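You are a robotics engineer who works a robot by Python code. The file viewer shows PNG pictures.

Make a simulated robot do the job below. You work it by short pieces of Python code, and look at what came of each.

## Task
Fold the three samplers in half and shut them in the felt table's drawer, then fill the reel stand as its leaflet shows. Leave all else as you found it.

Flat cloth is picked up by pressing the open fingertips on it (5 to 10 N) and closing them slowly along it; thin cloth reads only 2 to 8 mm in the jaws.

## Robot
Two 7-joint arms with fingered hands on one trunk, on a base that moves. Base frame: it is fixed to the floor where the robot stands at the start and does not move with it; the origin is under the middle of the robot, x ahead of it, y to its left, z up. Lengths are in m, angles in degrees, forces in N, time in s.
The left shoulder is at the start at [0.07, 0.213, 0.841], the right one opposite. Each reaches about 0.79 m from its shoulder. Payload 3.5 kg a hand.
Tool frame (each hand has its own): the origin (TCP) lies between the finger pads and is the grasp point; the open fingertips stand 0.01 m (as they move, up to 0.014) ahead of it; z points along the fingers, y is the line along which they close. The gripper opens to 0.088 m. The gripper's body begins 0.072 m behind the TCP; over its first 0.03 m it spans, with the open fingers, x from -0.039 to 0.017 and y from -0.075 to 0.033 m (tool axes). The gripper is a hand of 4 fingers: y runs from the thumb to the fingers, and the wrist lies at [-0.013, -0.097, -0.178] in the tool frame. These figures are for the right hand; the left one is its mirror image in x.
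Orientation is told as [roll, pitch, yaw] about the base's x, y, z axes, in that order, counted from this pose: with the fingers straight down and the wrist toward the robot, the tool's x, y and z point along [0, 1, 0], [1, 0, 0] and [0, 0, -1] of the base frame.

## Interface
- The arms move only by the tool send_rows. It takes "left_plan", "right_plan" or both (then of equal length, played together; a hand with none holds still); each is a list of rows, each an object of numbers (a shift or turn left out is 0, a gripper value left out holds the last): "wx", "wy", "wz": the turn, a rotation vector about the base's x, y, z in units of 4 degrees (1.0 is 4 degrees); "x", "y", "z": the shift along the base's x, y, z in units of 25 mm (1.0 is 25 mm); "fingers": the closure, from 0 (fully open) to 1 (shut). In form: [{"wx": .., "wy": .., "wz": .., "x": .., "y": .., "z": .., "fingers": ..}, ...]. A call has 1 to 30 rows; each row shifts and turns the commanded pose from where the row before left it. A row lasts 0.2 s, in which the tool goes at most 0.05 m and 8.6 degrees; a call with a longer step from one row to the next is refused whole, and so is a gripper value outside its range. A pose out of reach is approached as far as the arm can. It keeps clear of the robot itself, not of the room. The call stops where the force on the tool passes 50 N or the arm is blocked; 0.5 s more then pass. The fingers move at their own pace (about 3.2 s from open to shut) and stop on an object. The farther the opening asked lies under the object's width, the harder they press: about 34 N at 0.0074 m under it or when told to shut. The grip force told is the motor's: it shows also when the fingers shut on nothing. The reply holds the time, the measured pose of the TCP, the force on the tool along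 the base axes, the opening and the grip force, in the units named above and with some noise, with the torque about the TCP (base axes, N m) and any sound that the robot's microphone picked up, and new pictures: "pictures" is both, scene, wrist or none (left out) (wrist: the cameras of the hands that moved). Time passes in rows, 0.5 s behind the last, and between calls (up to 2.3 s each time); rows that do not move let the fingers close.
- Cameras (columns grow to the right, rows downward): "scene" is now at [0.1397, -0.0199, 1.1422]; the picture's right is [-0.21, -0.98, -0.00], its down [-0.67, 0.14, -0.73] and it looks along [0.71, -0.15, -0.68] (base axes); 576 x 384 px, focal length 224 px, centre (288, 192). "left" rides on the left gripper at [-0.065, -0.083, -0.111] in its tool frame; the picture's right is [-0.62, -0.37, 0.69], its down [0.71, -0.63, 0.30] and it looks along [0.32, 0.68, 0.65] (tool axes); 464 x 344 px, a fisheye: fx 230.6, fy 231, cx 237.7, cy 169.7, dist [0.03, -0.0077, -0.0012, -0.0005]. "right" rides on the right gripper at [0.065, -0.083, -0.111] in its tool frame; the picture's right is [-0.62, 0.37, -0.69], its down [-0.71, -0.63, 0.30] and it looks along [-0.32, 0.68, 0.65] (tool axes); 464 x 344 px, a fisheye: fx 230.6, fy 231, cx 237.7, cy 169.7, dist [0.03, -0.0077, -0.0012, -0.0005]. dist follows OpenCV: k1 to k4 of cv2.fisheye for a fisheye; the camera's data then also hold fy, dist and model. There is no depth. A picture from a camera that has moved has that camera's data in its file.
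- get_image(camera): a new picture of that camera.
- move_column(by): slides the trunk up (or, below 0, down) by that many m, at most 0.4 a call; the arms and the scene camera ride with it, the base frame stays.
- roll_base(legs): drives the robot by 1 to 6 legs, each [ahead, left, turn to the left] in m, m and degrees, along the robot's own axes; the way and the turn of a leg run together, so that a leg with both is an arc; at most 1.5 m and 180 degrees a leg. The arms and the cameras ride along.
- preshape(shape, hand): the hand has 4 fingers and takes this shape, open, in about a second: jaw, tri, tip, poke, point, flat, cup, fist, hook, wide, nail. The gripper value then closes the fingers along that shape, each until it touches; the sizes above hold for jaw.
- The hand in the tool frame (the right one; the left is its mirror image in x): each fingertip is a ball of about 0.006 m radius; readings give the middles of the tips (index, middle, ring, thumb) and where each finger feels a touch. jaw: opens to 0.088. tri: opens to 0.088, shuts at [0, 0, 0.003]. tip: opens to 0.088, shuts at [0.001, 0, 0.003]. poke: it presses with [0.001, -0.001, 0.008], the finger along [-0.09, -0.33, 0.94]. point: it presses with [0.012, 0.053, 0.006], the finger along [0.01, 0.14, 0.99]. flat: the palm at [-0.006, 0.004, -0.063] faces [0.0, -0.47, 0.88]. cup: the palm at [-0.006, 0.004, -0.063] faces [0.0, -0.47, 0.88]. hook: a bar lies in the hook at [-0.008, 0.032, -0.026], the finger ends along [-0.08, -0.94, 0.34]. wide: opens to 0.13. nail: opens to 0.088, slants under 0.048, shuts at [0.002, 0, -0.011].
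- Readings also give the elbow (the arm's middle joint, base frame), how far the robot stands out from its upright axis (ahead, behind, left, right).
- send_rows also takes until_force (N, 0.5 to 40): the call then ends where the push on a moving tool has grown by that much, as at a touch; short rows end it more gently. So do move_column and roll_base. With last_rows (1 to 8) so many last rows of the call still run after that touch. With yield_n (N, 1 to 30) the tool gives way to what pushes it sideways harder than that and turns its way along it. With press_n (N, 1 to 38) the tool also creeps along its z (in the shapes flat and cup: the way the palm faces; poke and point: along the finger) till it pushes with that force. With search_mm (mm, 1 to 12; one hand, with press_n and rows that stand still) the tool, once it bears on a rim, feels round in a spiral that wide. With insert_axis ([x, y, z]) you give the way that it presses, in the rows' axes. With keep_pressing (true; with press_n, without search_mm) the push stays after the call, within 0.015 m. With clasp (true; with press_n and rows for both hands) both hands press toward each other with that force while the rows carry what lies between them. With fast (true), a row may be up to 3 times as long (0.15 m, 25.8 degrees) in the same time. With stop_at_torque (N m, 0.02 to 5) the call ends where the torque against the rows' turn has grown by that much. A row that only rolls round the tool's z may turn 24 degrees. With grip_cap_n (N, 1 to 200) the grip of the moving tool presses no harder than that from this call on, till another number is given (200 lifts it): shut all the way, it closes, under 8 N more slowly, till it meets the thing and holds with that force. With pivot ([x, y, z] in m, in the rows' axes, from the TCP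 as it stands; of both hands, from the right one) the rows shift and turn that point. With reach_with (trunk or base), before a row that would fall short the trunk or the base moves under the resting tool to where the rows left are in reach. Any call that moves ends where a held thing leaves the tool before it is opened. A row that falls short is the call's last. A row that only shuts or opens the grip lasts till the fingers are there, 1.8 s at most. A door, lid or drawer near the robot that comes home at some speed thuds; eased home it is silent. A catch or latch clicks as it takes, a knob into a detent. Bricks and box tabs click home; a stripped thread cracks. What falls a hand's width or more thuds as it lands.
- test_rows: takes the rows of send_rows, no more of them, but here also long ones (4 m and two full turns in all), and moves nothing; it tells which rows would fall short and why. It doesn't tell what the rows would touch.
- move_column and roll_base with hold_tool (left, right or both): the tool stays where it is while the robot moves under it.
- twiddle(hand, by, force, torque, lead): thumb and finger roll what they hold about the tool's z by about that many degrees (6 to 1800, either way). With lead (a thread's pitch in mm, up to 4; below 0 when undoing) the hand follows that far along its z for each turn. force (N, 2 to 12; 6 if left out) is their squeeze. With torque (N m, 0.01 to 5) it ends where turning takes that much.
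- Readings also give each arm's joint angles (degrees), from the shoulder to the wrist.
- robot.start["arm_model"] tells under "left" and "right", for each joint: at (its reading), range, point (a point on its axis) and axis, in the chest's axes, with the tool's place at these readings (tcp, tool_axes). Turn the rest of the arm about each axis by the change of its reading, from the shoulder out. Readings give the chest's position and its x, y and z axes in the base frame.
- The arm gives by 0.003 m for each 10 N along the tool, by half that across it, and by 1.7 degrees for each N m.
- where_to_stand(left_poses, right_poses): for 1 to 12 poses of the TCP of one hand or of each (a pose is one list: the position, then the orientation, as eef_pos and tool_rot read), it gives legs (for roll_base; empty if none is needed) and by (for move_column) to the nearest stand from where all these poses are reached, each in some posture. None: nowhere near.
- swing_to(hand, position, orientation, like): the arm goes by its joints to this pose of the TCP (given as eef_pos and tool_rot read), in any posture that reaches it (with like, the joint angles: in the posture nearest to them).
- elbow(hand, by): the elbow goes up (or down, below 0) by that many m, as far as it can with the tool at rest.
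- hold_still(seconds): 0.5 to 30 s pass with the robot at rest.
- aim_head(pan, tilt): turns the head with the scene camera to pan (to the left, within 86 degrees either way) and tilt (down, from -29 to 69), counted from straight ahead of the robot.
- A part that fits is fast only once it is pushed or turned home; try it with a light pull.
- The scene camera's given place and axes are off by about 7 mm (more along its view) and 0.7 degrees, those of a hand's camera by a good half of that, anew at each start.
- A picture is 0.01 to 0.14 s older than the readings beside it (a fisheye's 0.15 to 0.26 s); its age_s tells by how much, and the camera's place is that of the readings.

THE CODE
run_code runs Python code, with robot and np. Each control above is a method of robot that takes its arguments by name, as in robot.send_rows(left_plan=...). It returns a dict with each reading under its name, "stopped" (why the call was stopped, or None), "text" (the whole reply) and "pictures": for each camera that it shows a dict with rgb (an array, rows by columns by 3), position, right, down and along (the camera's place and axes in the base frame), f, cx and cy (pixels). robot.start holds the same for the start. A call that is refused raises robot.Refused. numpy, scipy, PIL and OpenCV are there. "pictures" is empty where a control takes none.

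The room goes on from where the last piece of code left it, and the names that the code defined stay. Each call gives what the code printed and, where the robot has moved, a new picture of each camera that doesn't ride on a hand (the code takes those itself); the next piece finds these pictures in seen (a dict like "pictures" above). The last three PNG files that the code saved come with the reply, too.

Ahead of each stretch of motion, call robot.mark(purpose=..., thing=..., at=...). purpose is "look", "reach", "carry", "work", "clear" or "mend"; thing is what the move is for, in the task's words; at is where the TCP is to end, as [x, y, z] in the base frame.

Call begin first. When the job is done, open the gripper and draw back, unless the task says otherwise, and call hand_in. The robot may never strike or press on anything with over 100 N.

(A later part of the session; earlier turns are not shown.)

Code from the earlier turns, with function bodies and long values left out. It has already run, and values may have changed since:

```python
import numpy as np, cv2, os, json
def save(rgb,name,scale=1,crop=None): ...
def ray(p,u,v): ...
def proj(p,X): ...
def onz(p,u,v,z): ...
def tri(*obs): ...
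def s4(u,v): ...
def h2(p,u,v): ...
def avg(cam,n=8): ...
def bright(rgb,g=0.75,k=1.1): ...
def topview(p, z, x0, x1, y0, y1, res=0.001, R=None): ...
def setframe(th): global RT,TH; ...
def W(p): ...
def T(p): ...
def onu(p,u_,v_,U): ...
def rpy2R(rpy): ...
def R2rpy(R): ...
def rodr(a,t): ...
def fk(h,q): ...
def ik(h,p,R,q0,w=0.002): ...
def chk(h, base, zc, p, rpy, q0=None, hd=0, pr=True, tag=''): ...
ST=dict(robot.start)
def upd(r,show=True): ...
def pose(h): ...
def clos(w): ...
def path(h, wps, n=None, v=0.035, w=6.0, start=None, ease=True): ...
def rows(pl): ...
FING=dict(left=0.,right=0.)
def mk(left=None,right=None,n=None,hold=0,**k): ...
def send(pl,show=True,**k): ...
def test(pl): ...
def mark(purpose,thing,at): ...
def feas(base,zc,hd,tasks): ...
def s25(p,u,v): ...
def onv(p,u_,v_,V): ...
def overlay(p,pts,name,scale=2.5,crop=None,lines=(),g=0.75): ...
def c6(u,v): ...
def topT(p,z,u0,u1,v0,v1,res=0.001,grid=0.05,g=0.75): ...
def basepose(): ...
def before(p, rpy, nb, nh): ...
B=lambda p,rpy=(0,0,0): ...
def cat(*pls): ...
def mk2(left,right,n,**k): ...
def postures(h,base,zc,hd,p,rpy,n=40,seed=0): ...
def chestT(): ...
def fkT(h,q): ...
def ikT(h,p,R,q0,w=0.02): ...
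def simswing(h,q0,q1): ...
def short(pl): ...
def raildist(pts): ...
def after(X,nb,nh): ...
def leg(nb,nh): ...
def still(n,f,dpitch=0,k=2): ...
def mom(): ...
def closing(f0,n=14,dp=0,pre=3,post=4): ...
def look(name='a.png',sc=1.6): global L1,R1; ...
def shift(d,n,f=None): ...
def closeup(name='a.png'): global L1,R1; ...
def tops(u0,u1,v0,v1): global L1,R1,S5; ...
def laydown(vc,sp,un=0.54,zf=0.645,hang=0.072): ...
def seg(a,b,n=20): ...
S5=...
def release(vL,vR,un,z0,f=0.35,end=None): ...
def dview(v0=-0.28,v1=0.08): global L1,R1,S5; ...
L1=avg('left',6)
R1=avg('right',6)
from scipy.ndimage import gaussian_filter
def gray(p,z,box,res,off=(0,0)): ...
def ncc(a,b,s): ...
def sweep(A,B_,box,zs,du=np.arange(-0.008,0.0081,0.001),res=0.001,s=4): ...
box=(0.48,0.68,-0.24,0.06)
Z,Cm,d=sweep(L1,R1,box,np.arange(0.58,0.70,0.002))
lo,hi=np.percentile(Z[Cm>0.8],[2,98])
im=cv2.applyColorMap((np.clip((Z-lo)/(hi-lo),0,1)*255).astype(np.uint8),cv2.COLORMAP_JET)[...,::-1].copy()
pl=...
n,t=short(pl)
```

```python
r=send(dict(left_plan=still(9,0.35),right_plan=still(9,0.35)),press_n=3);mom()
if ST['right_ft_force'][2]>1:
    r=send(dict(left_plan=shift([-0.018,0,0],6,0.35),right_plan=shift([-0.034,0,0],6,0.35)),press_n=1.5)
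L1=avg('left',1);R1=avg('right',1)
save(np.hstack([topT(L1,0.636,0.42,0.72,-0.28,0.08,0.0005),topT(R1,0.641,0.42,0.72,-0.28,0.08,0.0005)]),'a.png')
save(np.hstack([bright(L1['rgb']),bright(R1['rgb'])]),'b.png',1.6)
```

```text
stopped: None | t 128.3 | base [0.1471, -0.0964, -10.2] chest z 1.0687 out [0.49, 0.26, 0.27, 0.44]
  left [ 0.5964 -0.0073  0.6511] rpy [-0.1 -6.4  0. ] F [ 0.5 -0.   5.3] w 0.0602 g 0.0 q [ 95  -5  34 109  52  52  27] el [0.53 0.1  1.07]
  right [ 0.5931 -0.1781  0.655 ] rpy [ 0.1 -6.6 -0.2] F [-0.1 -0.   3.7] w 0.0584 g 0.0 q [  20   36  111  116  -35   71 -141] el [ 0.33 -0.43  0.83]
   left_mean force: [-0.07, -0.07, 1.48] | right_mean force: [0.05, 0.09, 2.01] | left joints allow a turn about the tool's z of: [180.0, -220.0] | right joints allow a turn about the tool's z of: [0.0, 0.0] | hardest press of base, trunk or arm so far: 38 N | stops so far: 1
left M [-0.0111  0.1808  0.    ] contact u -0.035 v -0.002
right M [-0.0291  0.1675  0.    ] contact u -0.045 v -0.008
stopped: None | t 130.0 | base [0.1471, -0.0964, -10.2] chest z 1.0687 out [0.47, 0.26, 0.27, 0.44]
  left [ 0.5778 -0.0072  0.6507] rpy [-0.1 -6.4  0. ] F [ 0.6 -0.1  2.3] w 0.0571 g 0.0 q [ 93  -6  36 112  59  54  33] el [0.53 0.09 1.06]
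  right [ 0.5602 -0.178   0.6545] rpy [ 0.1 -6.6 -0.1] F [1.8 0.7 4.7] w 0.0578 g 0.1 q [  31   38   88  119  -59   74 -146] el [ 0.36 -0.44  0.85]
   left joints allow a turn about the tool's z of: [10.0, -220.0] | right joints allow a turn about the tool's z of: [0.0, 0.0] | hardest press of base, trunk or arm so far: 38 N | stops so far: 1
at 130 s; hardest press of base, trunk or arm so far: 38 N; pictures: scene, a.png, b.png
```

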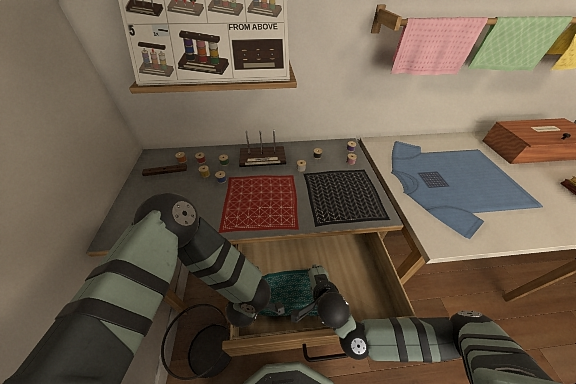

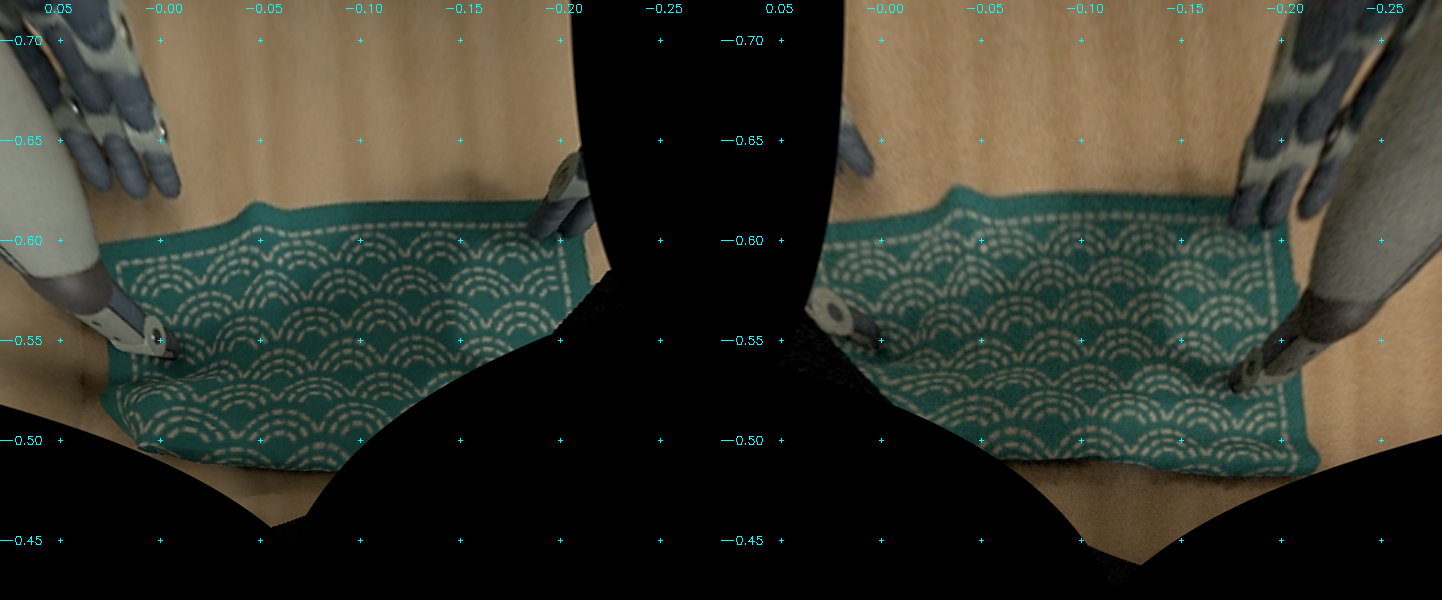

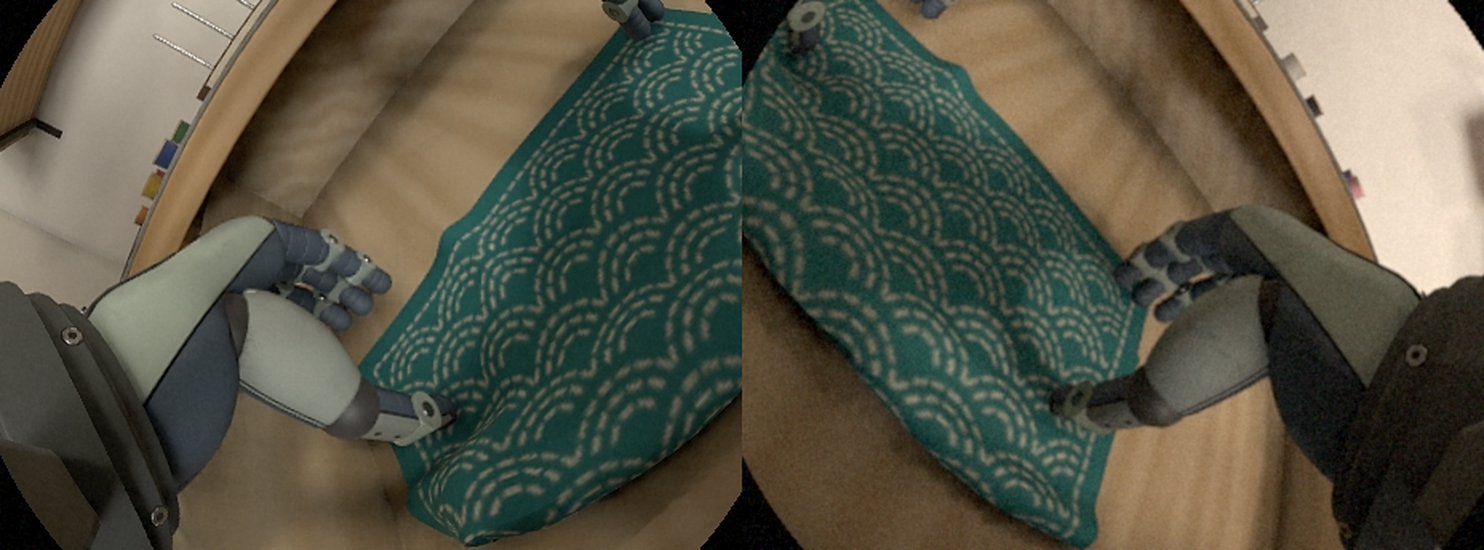

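```python
mark('mend','teal sampler',[0.61,-0.178,0.648])
pL,_=pose('left');pR,_=pose('right')
pl=mk(left=[(pL+[0.002,0,0.016],None,None),([0.588,-0.004,0.664],[0,0,0],None),([0.591,-0.004,0.650],[0,2,0],None)],right=[(pR+[0.004,0,0.016],None,None),([0.605,-0.178,0.668],[0,0,0],None),([0.611,-0.178,0.654],[0,1.5,0],None)],v=0.012,w=3)
n,t=short(pl);print(n,t)
if n==0:
    r=send(pl,show=False)
    r=send(dict(left_plan=still(6,0.35),right_plan=still(6,0.35)),press_n=5);mom()
    L1=avg('left',1);R1=avg('right',1)
    save(np.hstack([topT(L1,0.636,0.42,0.72,-0.28,0.08,0.0005),topT(R1,0.641,0.42,0.72,-0.28,0.08,0.0005)]),'a.png')
    save(np.hstack([bright(L1['rgb']),bright(R1['rgb'])]),'b.png',1.6)
```

```text
0 every row is in reach
left fingertips at the last pose, as now bent (base frame): [[0.614, -0.116, 0.644], [0.617, -0.101, 0.645], [0.62, -0.089, 0.648], [0.547, -0.099, 0.648]]
right fingertips at the last pose, as now bent (base frame): [[0.605, -0.281, 0.648], [0.602, -0.295, 0.648], [0.601, -0.309, 0.652], [0.536, -0.274, 0.65]]
stopped: None | t 133.9 | base [0.1471, -0.0964, -10.2] chest z 1.0691 out [0.5, 0.26, 0.28, 0.38]
  left [ 0.5915 -0.0035  0.6468] rpy [-0.   1.1 -0.1] F [-0.2 -0.   3.5] w 0.0562 g 0.0 q [ 97  -1  35 109  44  43  17] el [0.53 0.12 1.08]
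  right [ 0.6103 -0.177   0.6519] rpy [0.  0.8 0.1] F [-1.   1.1  4.3] w 0.0583 g 0.1 q [   8   22  140  111  -11   75 -146] el [ 0.29 -0.38  0.8 ]
   left_mean force: [-0.35, 0.33, 3.86] | left_touch: [-, [0.0064, 0.0337, 0.0095], -, -] | right_mean force: [-0.33, 0.76, 4.24] | right_touch: [[0.0077, 0.0371, 0.0098], [-0.0058, 0.0349, 0.0103], -, -] | left joints allow a turn about the tool's z of: [220.0, -70.0] | right joints allow a turn about the tool's z of: [60.0, 0.0] | hardest press of base, trunk or arm so far: 38 N | stops so far: 1
left M [ 0.0205 -0.1182  0.    ] contact u 0.034 v 0.006
right M [-0.0284 -0.1876  0.01  ] contact u 0.046 v -0.007
at 134 s; hardest press of base, trunk or arm so far: 38 N; pictures: scene, a.png, b.png
```

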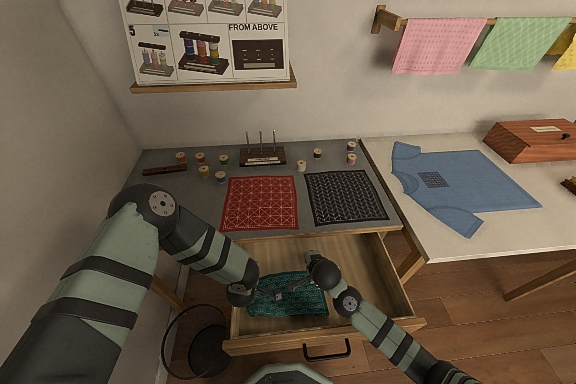

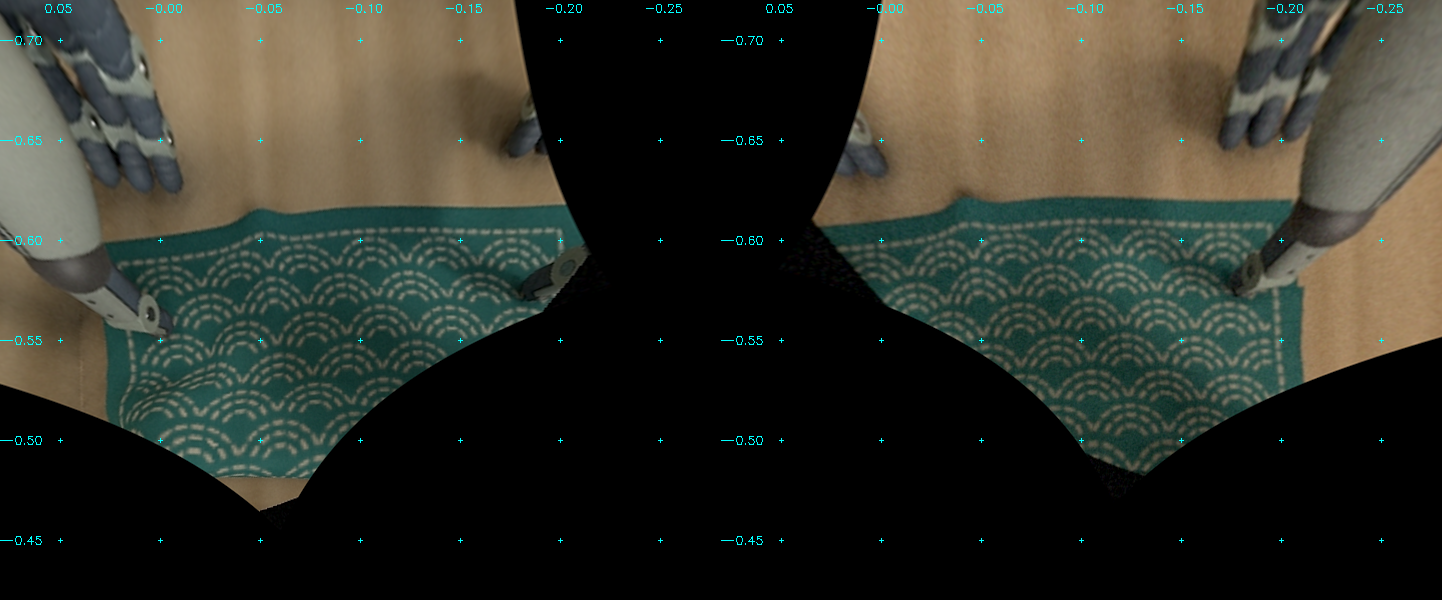

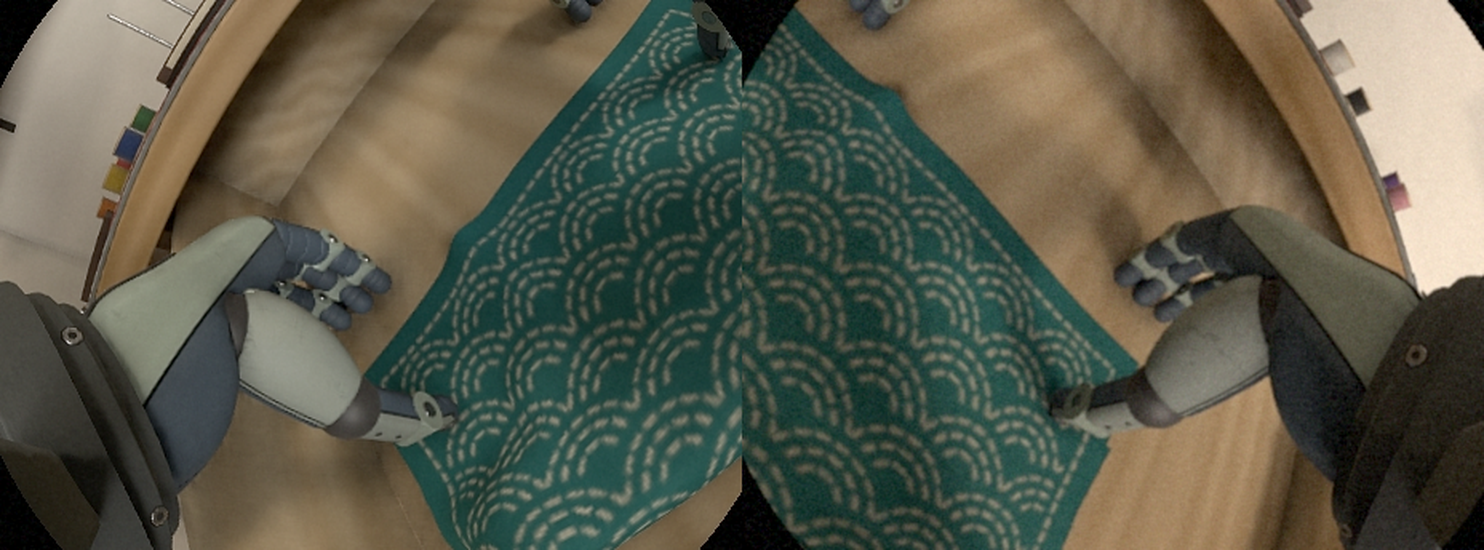

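```python
r=send(dict(left_plan=still(5,0.35,-1.9),right_plan=still(5,0.35,-2.0)),press_n=5,show=False);mom()
r=send(dict(left_plan=still(20,1.0),right_plan=still(20,1.0)),press_n=5,grip_cap_n=7.5)
mom();print(ST['left_fingertips'],ST['right_fingertips'])
closeup('c.png')
save(np.hstack([topT(L1,0.636,0.42,0.72,-0.28,0.08,0.0005),topT(R1,0.641,0.42,0.72,-0.28,0.08,0.0005)]),'a.png')
save(np.hstack([bright(L1['rgb']),bright(R1['rgb'])]),'b.png',1.6)
```

```text
left M [0.003  0.0411 0.    ] contact u -0.011 v 0.001
right M [-0.0411  0.003   0.    ] contact u -0.000 v -0.008
stopped: None | t 142.6 | base [0.1471, -0.0964, -10.2] chest z 1.0691 out [0.48, 0.26, 0.27, 0.39]
  left [ 0.5908 -0.004   0.6483] rpy [-0.1 -0.1 -0.1] F [0.1 0.3 4.2] w 0.0 g 7.0 q [ 97  -2  35 109  46  45  18] el [0.53 0.12 1.08]
  right [ 0.6094 -0.1772  0.6524] rpy [-0.2 -0.6  0.2] F [-0.4  1.9  4.7] w 0.0 g 7.1 q [   9   25  136  112  -14   74 -144] el [ 0.3  -0.39  0.8 ]
   left_mean force: [0.08, 0.29, 4.97] | right_mean force: [-0.17, 1.78, 4.76] | left joints allow a turn about the tool's z of: [210.0, -80.0] | right joints allow a turn about the tool's z of: [60.0, 0.0] | hardest press of base, trunk or arm so far: 38 N | stops so far: 1
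left M [-0.0051  0.0296 -0.01  ] contact u -0.007 v -0.001
right M [-0.0544  0.021  -0.03  ] contact u -0.004 v -0.012
[[-0.0074, -0.0015, 0.0023], [0.0091, -0.0006, 0.0043], [0.0235, -0.0025, 0.0002], [0.0001, -0.0112, 0.0024]] [[0.0046, 0.0013, 0.0025], [-0.0099, -0.0028, 0.0045], [-0.0227, -0.001, 0.0005], [-0.001, -0.0046, 0.0032]]
at 143 s; hardest press of base, trunk or arm so far: 38 N; pictures: scene, c.png, a.png, b.png
```

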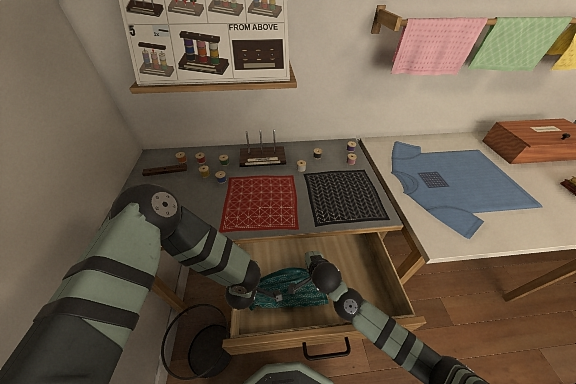

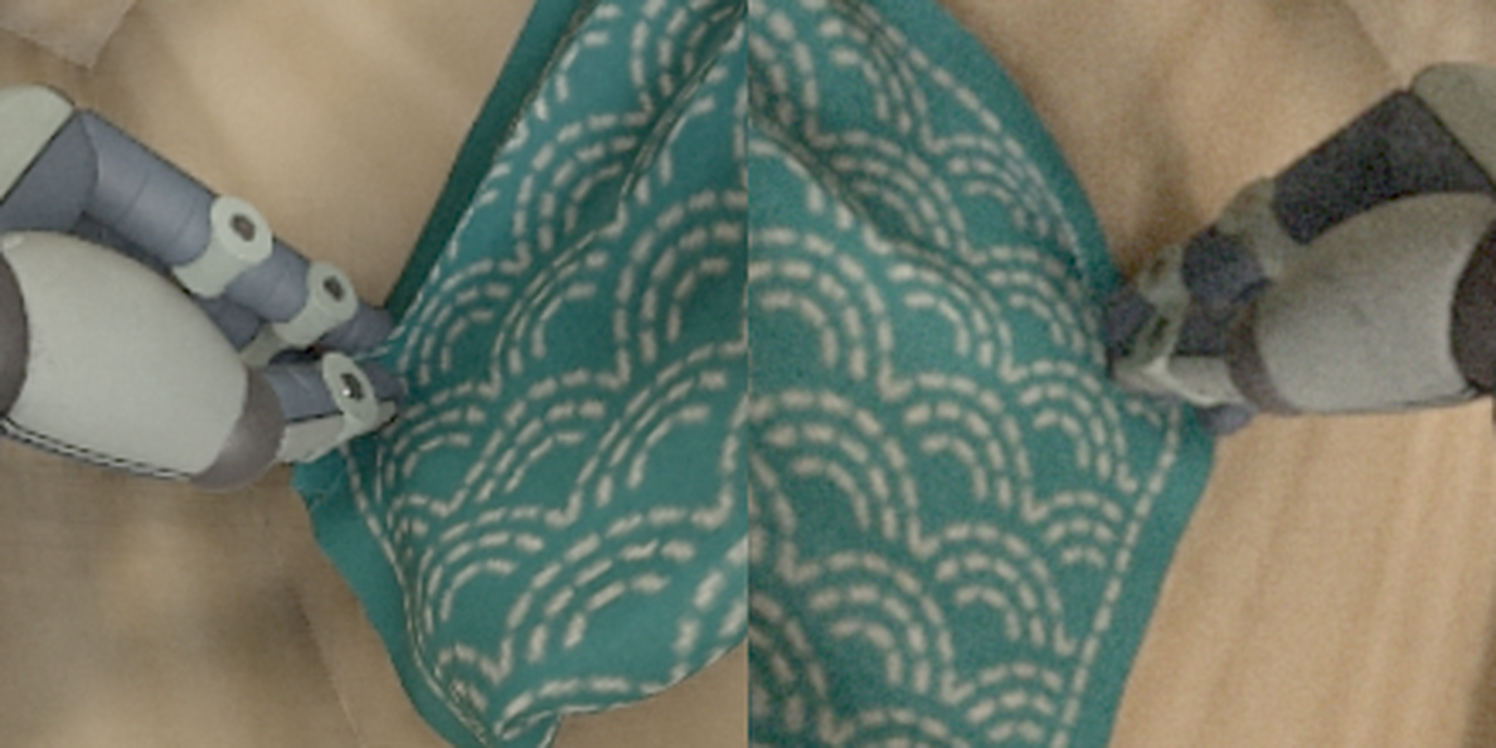

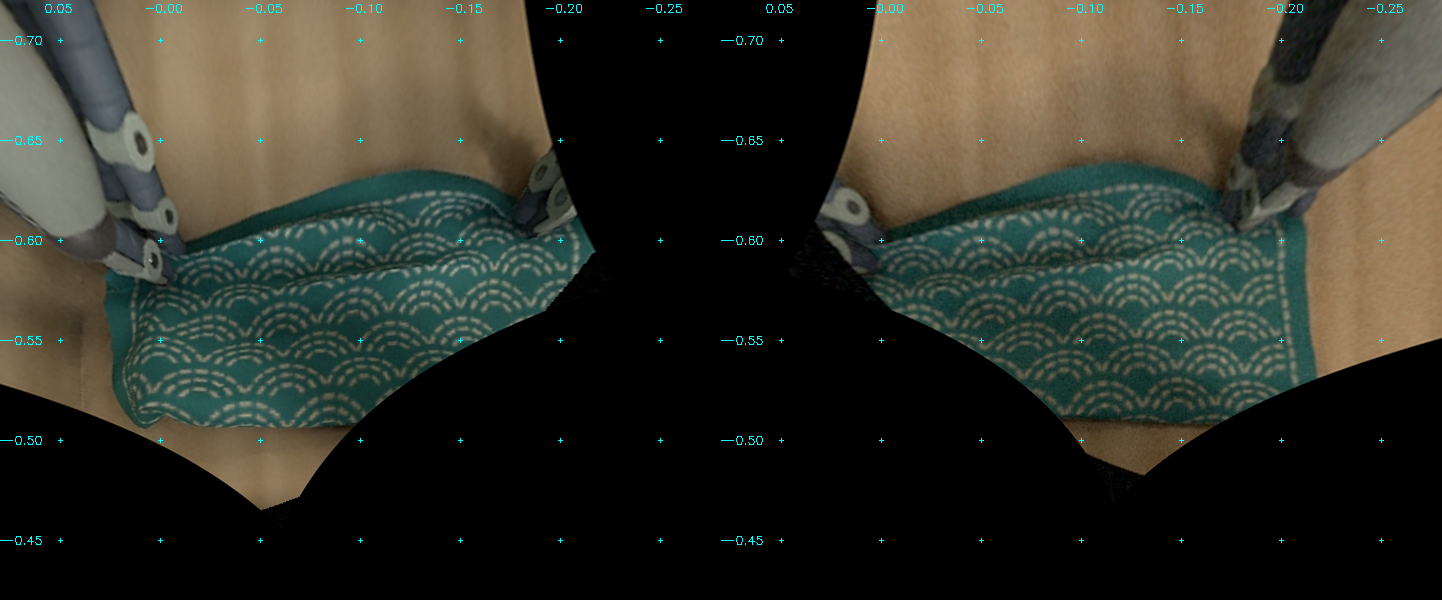

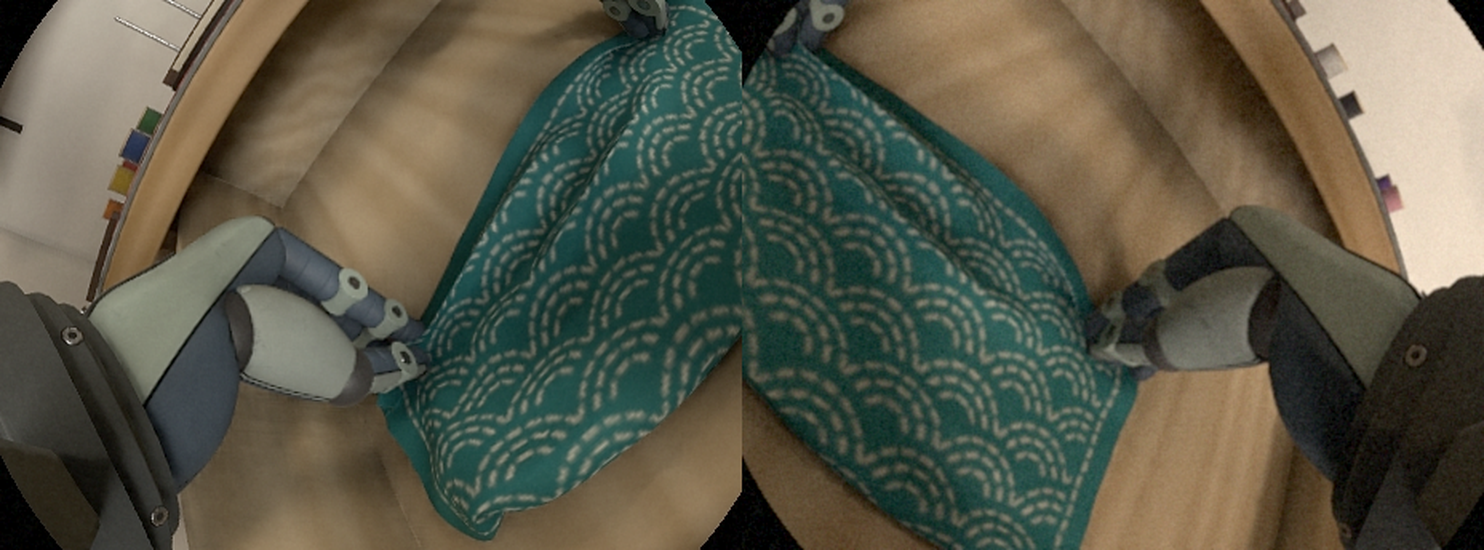

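```python
mark('mend','teal sampler',[0.585,-0.177,0.69])
pl=dict(left_plan=shift([0,0,0.004],2,1.0)+still(2,1.0)+shift([-0.012,0,0.034],7,1.0),right_plan=shift([0,0,0.004],2,1.0)+still(2,1.0)+shift([-0.025,0,0.034],7,1.0))
r=send(pl);print(ST['left_fingertips'],ST['right_fingertips'])
closeup('c.png')
save(np.hstack([topT(L1,0.636,0.42,0.72,-0.28,0.08,0.0005),topT(R1,0.641,0.42,0.72,-0.28,0.08,0.0005)]),'a.png')
save(np.hstack([bright(L1['rgb']),bright(R1['rgb'])]),'b.png',1.6)
```

```text
stopped: None | t 145.3 | base [0.1471, -0.0964, -10.2] chest z 1.0691 out [0.46, 0.26, 0.28, 0.42]
  left [ 0.5788 -0.0037  0.6841] rpy [-0.1 -0.1 -0.1] F [-0.1 -0.  -0.1] w 0.0 g 7.5 q [102  -2  38 117  52  44  25] el [0.53 0.12 1.11]
  right [ 0.5847 -0.178   0.6881] rpy [-0.3 -0.5  0.2] F [0.  0.5 0. ] w 0.0 g 3.0 q [  11   30  131  122  -16   82 -141] el [ 0.3  -0.41  0.81]
   left joints allow a turn about the tool's z of: [190.0, -210.0] | right joints allow a turn about the tool's z of: [50.0, 0.0] | hardest press of base, trunk or arm so far: 38 N | stops so far: 1
[[-0.0074, -0.0015, 0.0023], [0.0089, -0.0008, 0.0034], [0.0235, -0.0025, 0.0002], [0.0001, -0.0112, 0.0024]] [[0.0046, -0.0002, 0.0023], [-0.0091, 0.0025, 0.0032], [-0.0236, 0.003, 0.0006], [-0.0007, -0.007, 0.0029]]
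at 146 s; hardest press of base, trunk or arm so far: 38 N; pictures: scene, c.png, a.png, b.png
```

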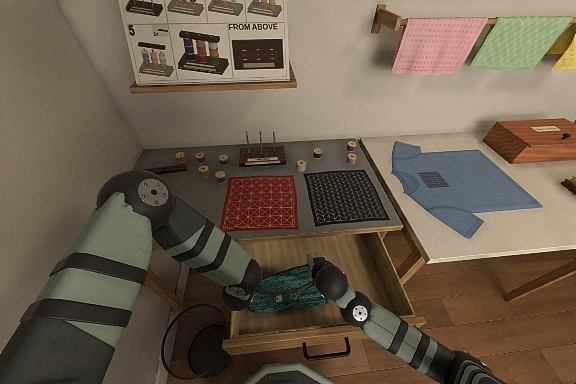

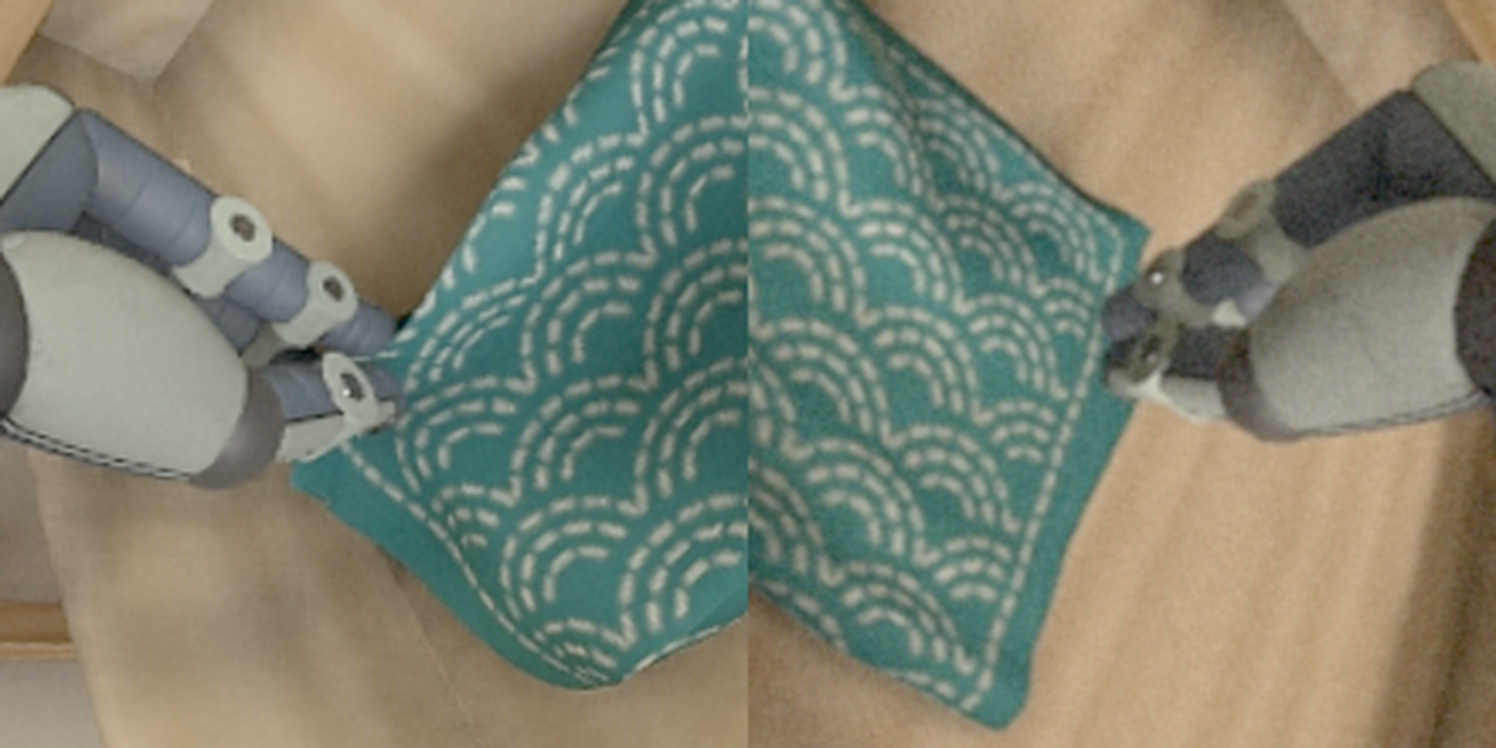

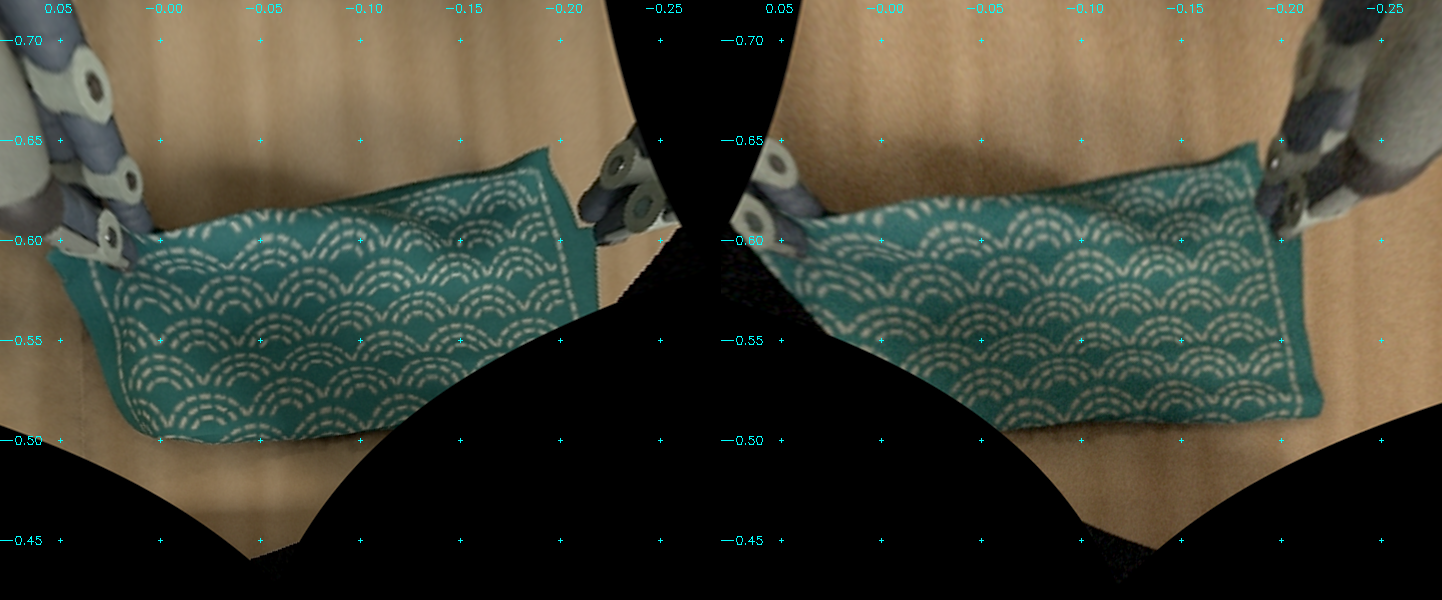

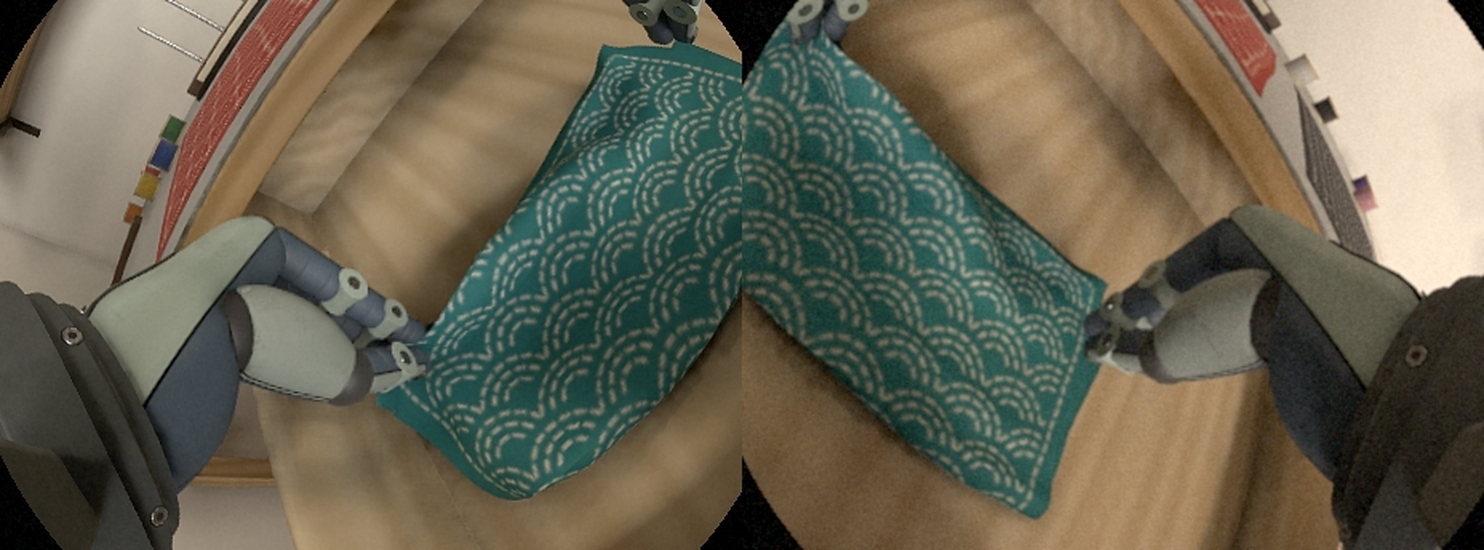

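```python
FING.update(left=1.0,right=0.45)
mark('mend','teal sampler',[0.558,-0.004,0.722])
pl=mk(left=[([0.558,-0.004,0.722],None,None)],right=[([0.60,-0.172,0.70],None,None)],v=0.01)
r=send(pl);print(ST['left_fingertips'],ST['right_fingertips'])
dview()
save(bright(S5['rgb'],0.6),'c.png',10,(230,240,350,330))
```

```text
stopped: None | t 148.3 | base [0.1471, -0.0964, -10.2] chest z 1.0691 out [0.49, 0.26, 0.28, 0.4]
  left [ 0.5582 -0.0035  0.7222] rpy [ 0.   0.  -0.2] F [ 0.1  0.  -0.2] w 0.0 g 7.4 q [108  -3  42 126  60  42  36] el [0.52 0.11 1.14]
  right [ 0.6003 -0.1725  0.6997] rpy [-0.3 -0.5  0.2] F [ 0.3  0.1 -0.6] w 0.0472 g 0.1 q [  12   26  135  120  -14   84 -144] el [ 0.31 -0.39  0.8 ]
   left joints allow a turn about the tool's z of: [10.0, -200.0] | right joints allow a turn about the tool's z of: [40.0, 0.0] | hardest press of base, trunk or arm so far: 38 N | stops so far: 1
[[-0.0074, -0.0015, 0.0023], [0.0089, -0.0008, 0.0034], [0.0235, -0.0025, 0.0002], [0.0001, -0.0112, 0.0024]] [[0.005, 0.0298, 0.0032], [-0.0083, 0.0298, 0.0028], [-0.0225, 0.0301, 0.0003], [-0.0001, -0.0305, 0.0026]]
at 148 s; hardest press of base, trunk or arm so far: 38 N; pictures: scene, a.png, b.png, c.png
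```

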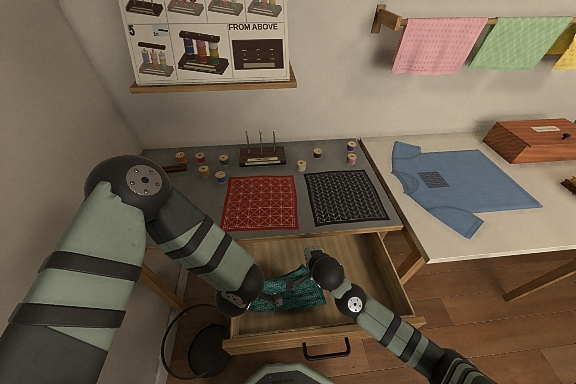

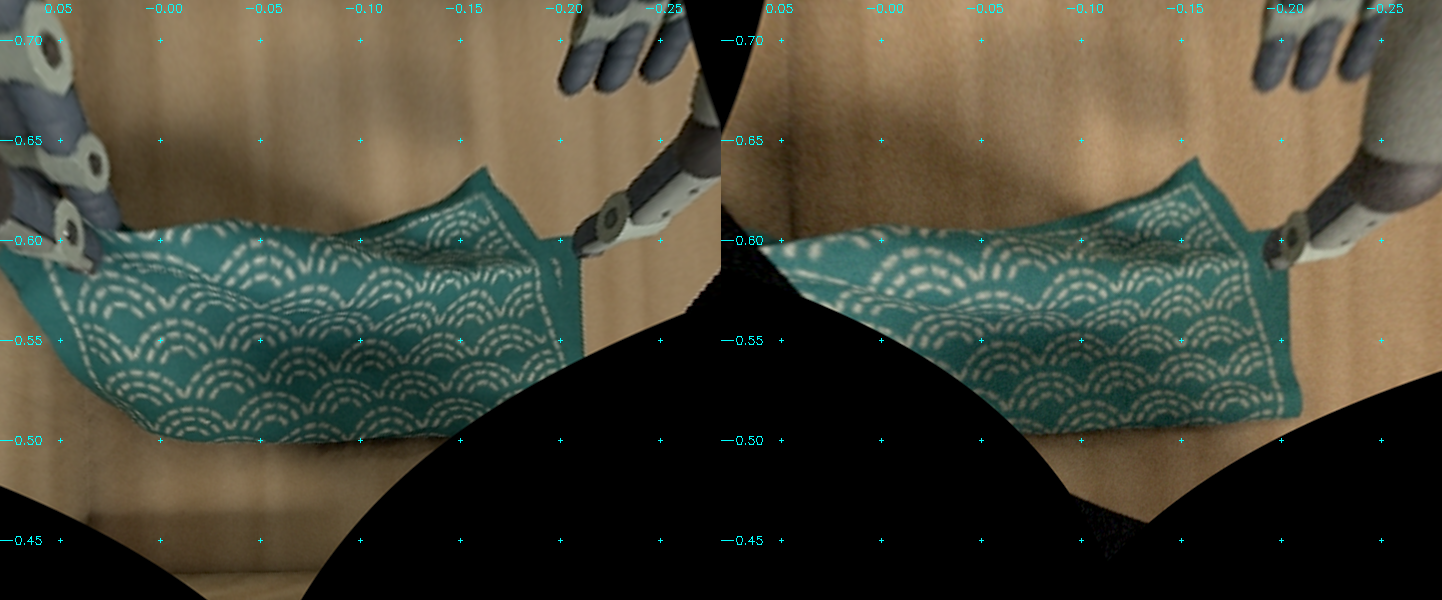

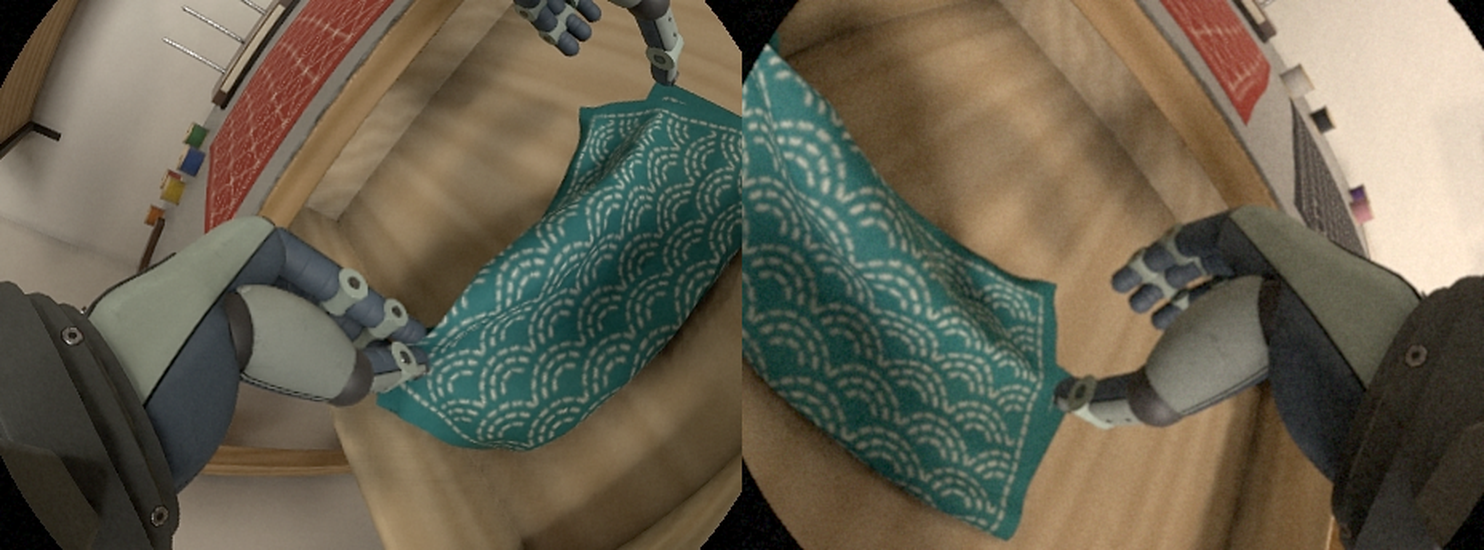

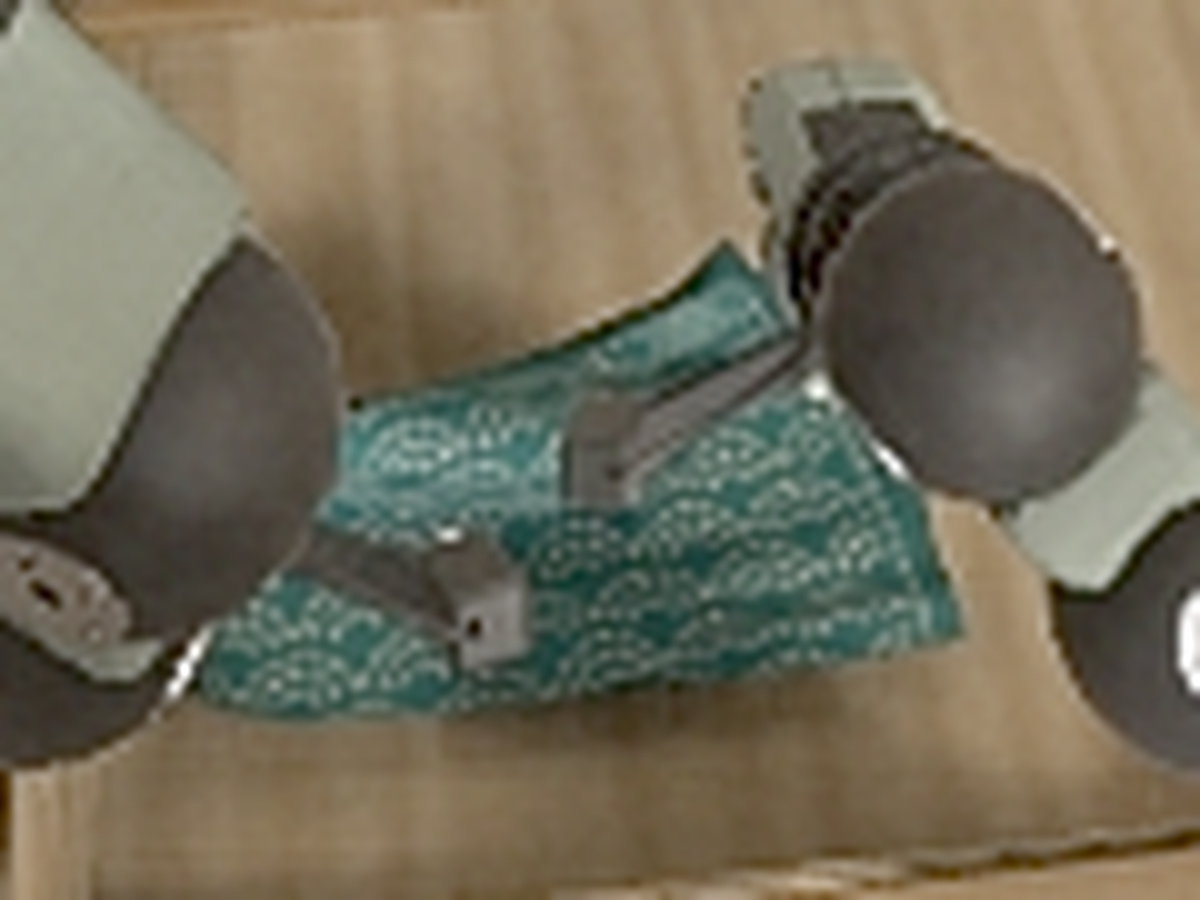

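```python
mark('mend','teal sampler',[0.596,-0.152,0.653])
pl=mk(right=[([0.598,-0.156,0.675],[0,3,0],None),([0.596,-0.152,0.657],[0,4,0],None)],v=0.01)
n,t=short(pl);print(n,t)
if n==0:
    r=send(pl,show=False)
    r=send(dict(right_plan=still(6,0.45)),press_n=3.5);mom()
    closeup('a.png')
    save(np.hstack([topT(L1,0.636,0.42,0.72,-0.28,0.08,0.0005),topT(R1,0.641,0.42,0.72,-0.28,0.08,0.0005)]),'b.png')
```

```text
0 every row is in reach
right fingertips at the last pose, as now bent (base frame): [[0.591, -0.252, 0.652], [0.589, -0.266, 0.652], [0.587, -0.28, 0.655], [0.531, -0.246, 0.656]]
stopped: None | t 151.3 | base [0.1471, -0.0964, -10.2] chest z 1.0692 out [0.49, 0.26, 0.28, 0.38]
  left [ 0.5581 -0.0034  0.7221] rpy [-0.1  0.  -0.1] F [ 0.   0.  -0.2] w 0.0 g 7.6 q [108  -3  42 126  60  42  36] el [0.52 0.11 1.14]
  right [ 0.5964 -0.152   0.6533] rpy [ 0.4  3.6 -0.4] F [ 0.4 -0.4  4.2] w 0.0482 g 0.1 q [  11   22  134  111  -13   80 -143] el [ 0.3  -0.37  0.8 ]
   left_mean force: [-0.07, -0.04, -0.18] | right_mean force: [0.4, 0.07, 1.93] | right joints allow a turn about the tool's z of: [50.0, 0.0] | hardest press of base, trunk or arm so far: 38 N | stops so far: 1
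left M [-0.018  -0.0133 -0.01  ] contact u 0.027 v -0.036
right M [-0.0108 -0.1135 -0.02  ] contact u 0.026 v -0.003
at 151 s; hardest press of base, trunk or arm so far: 38 N; pictures: scene, a.png, b.png
```

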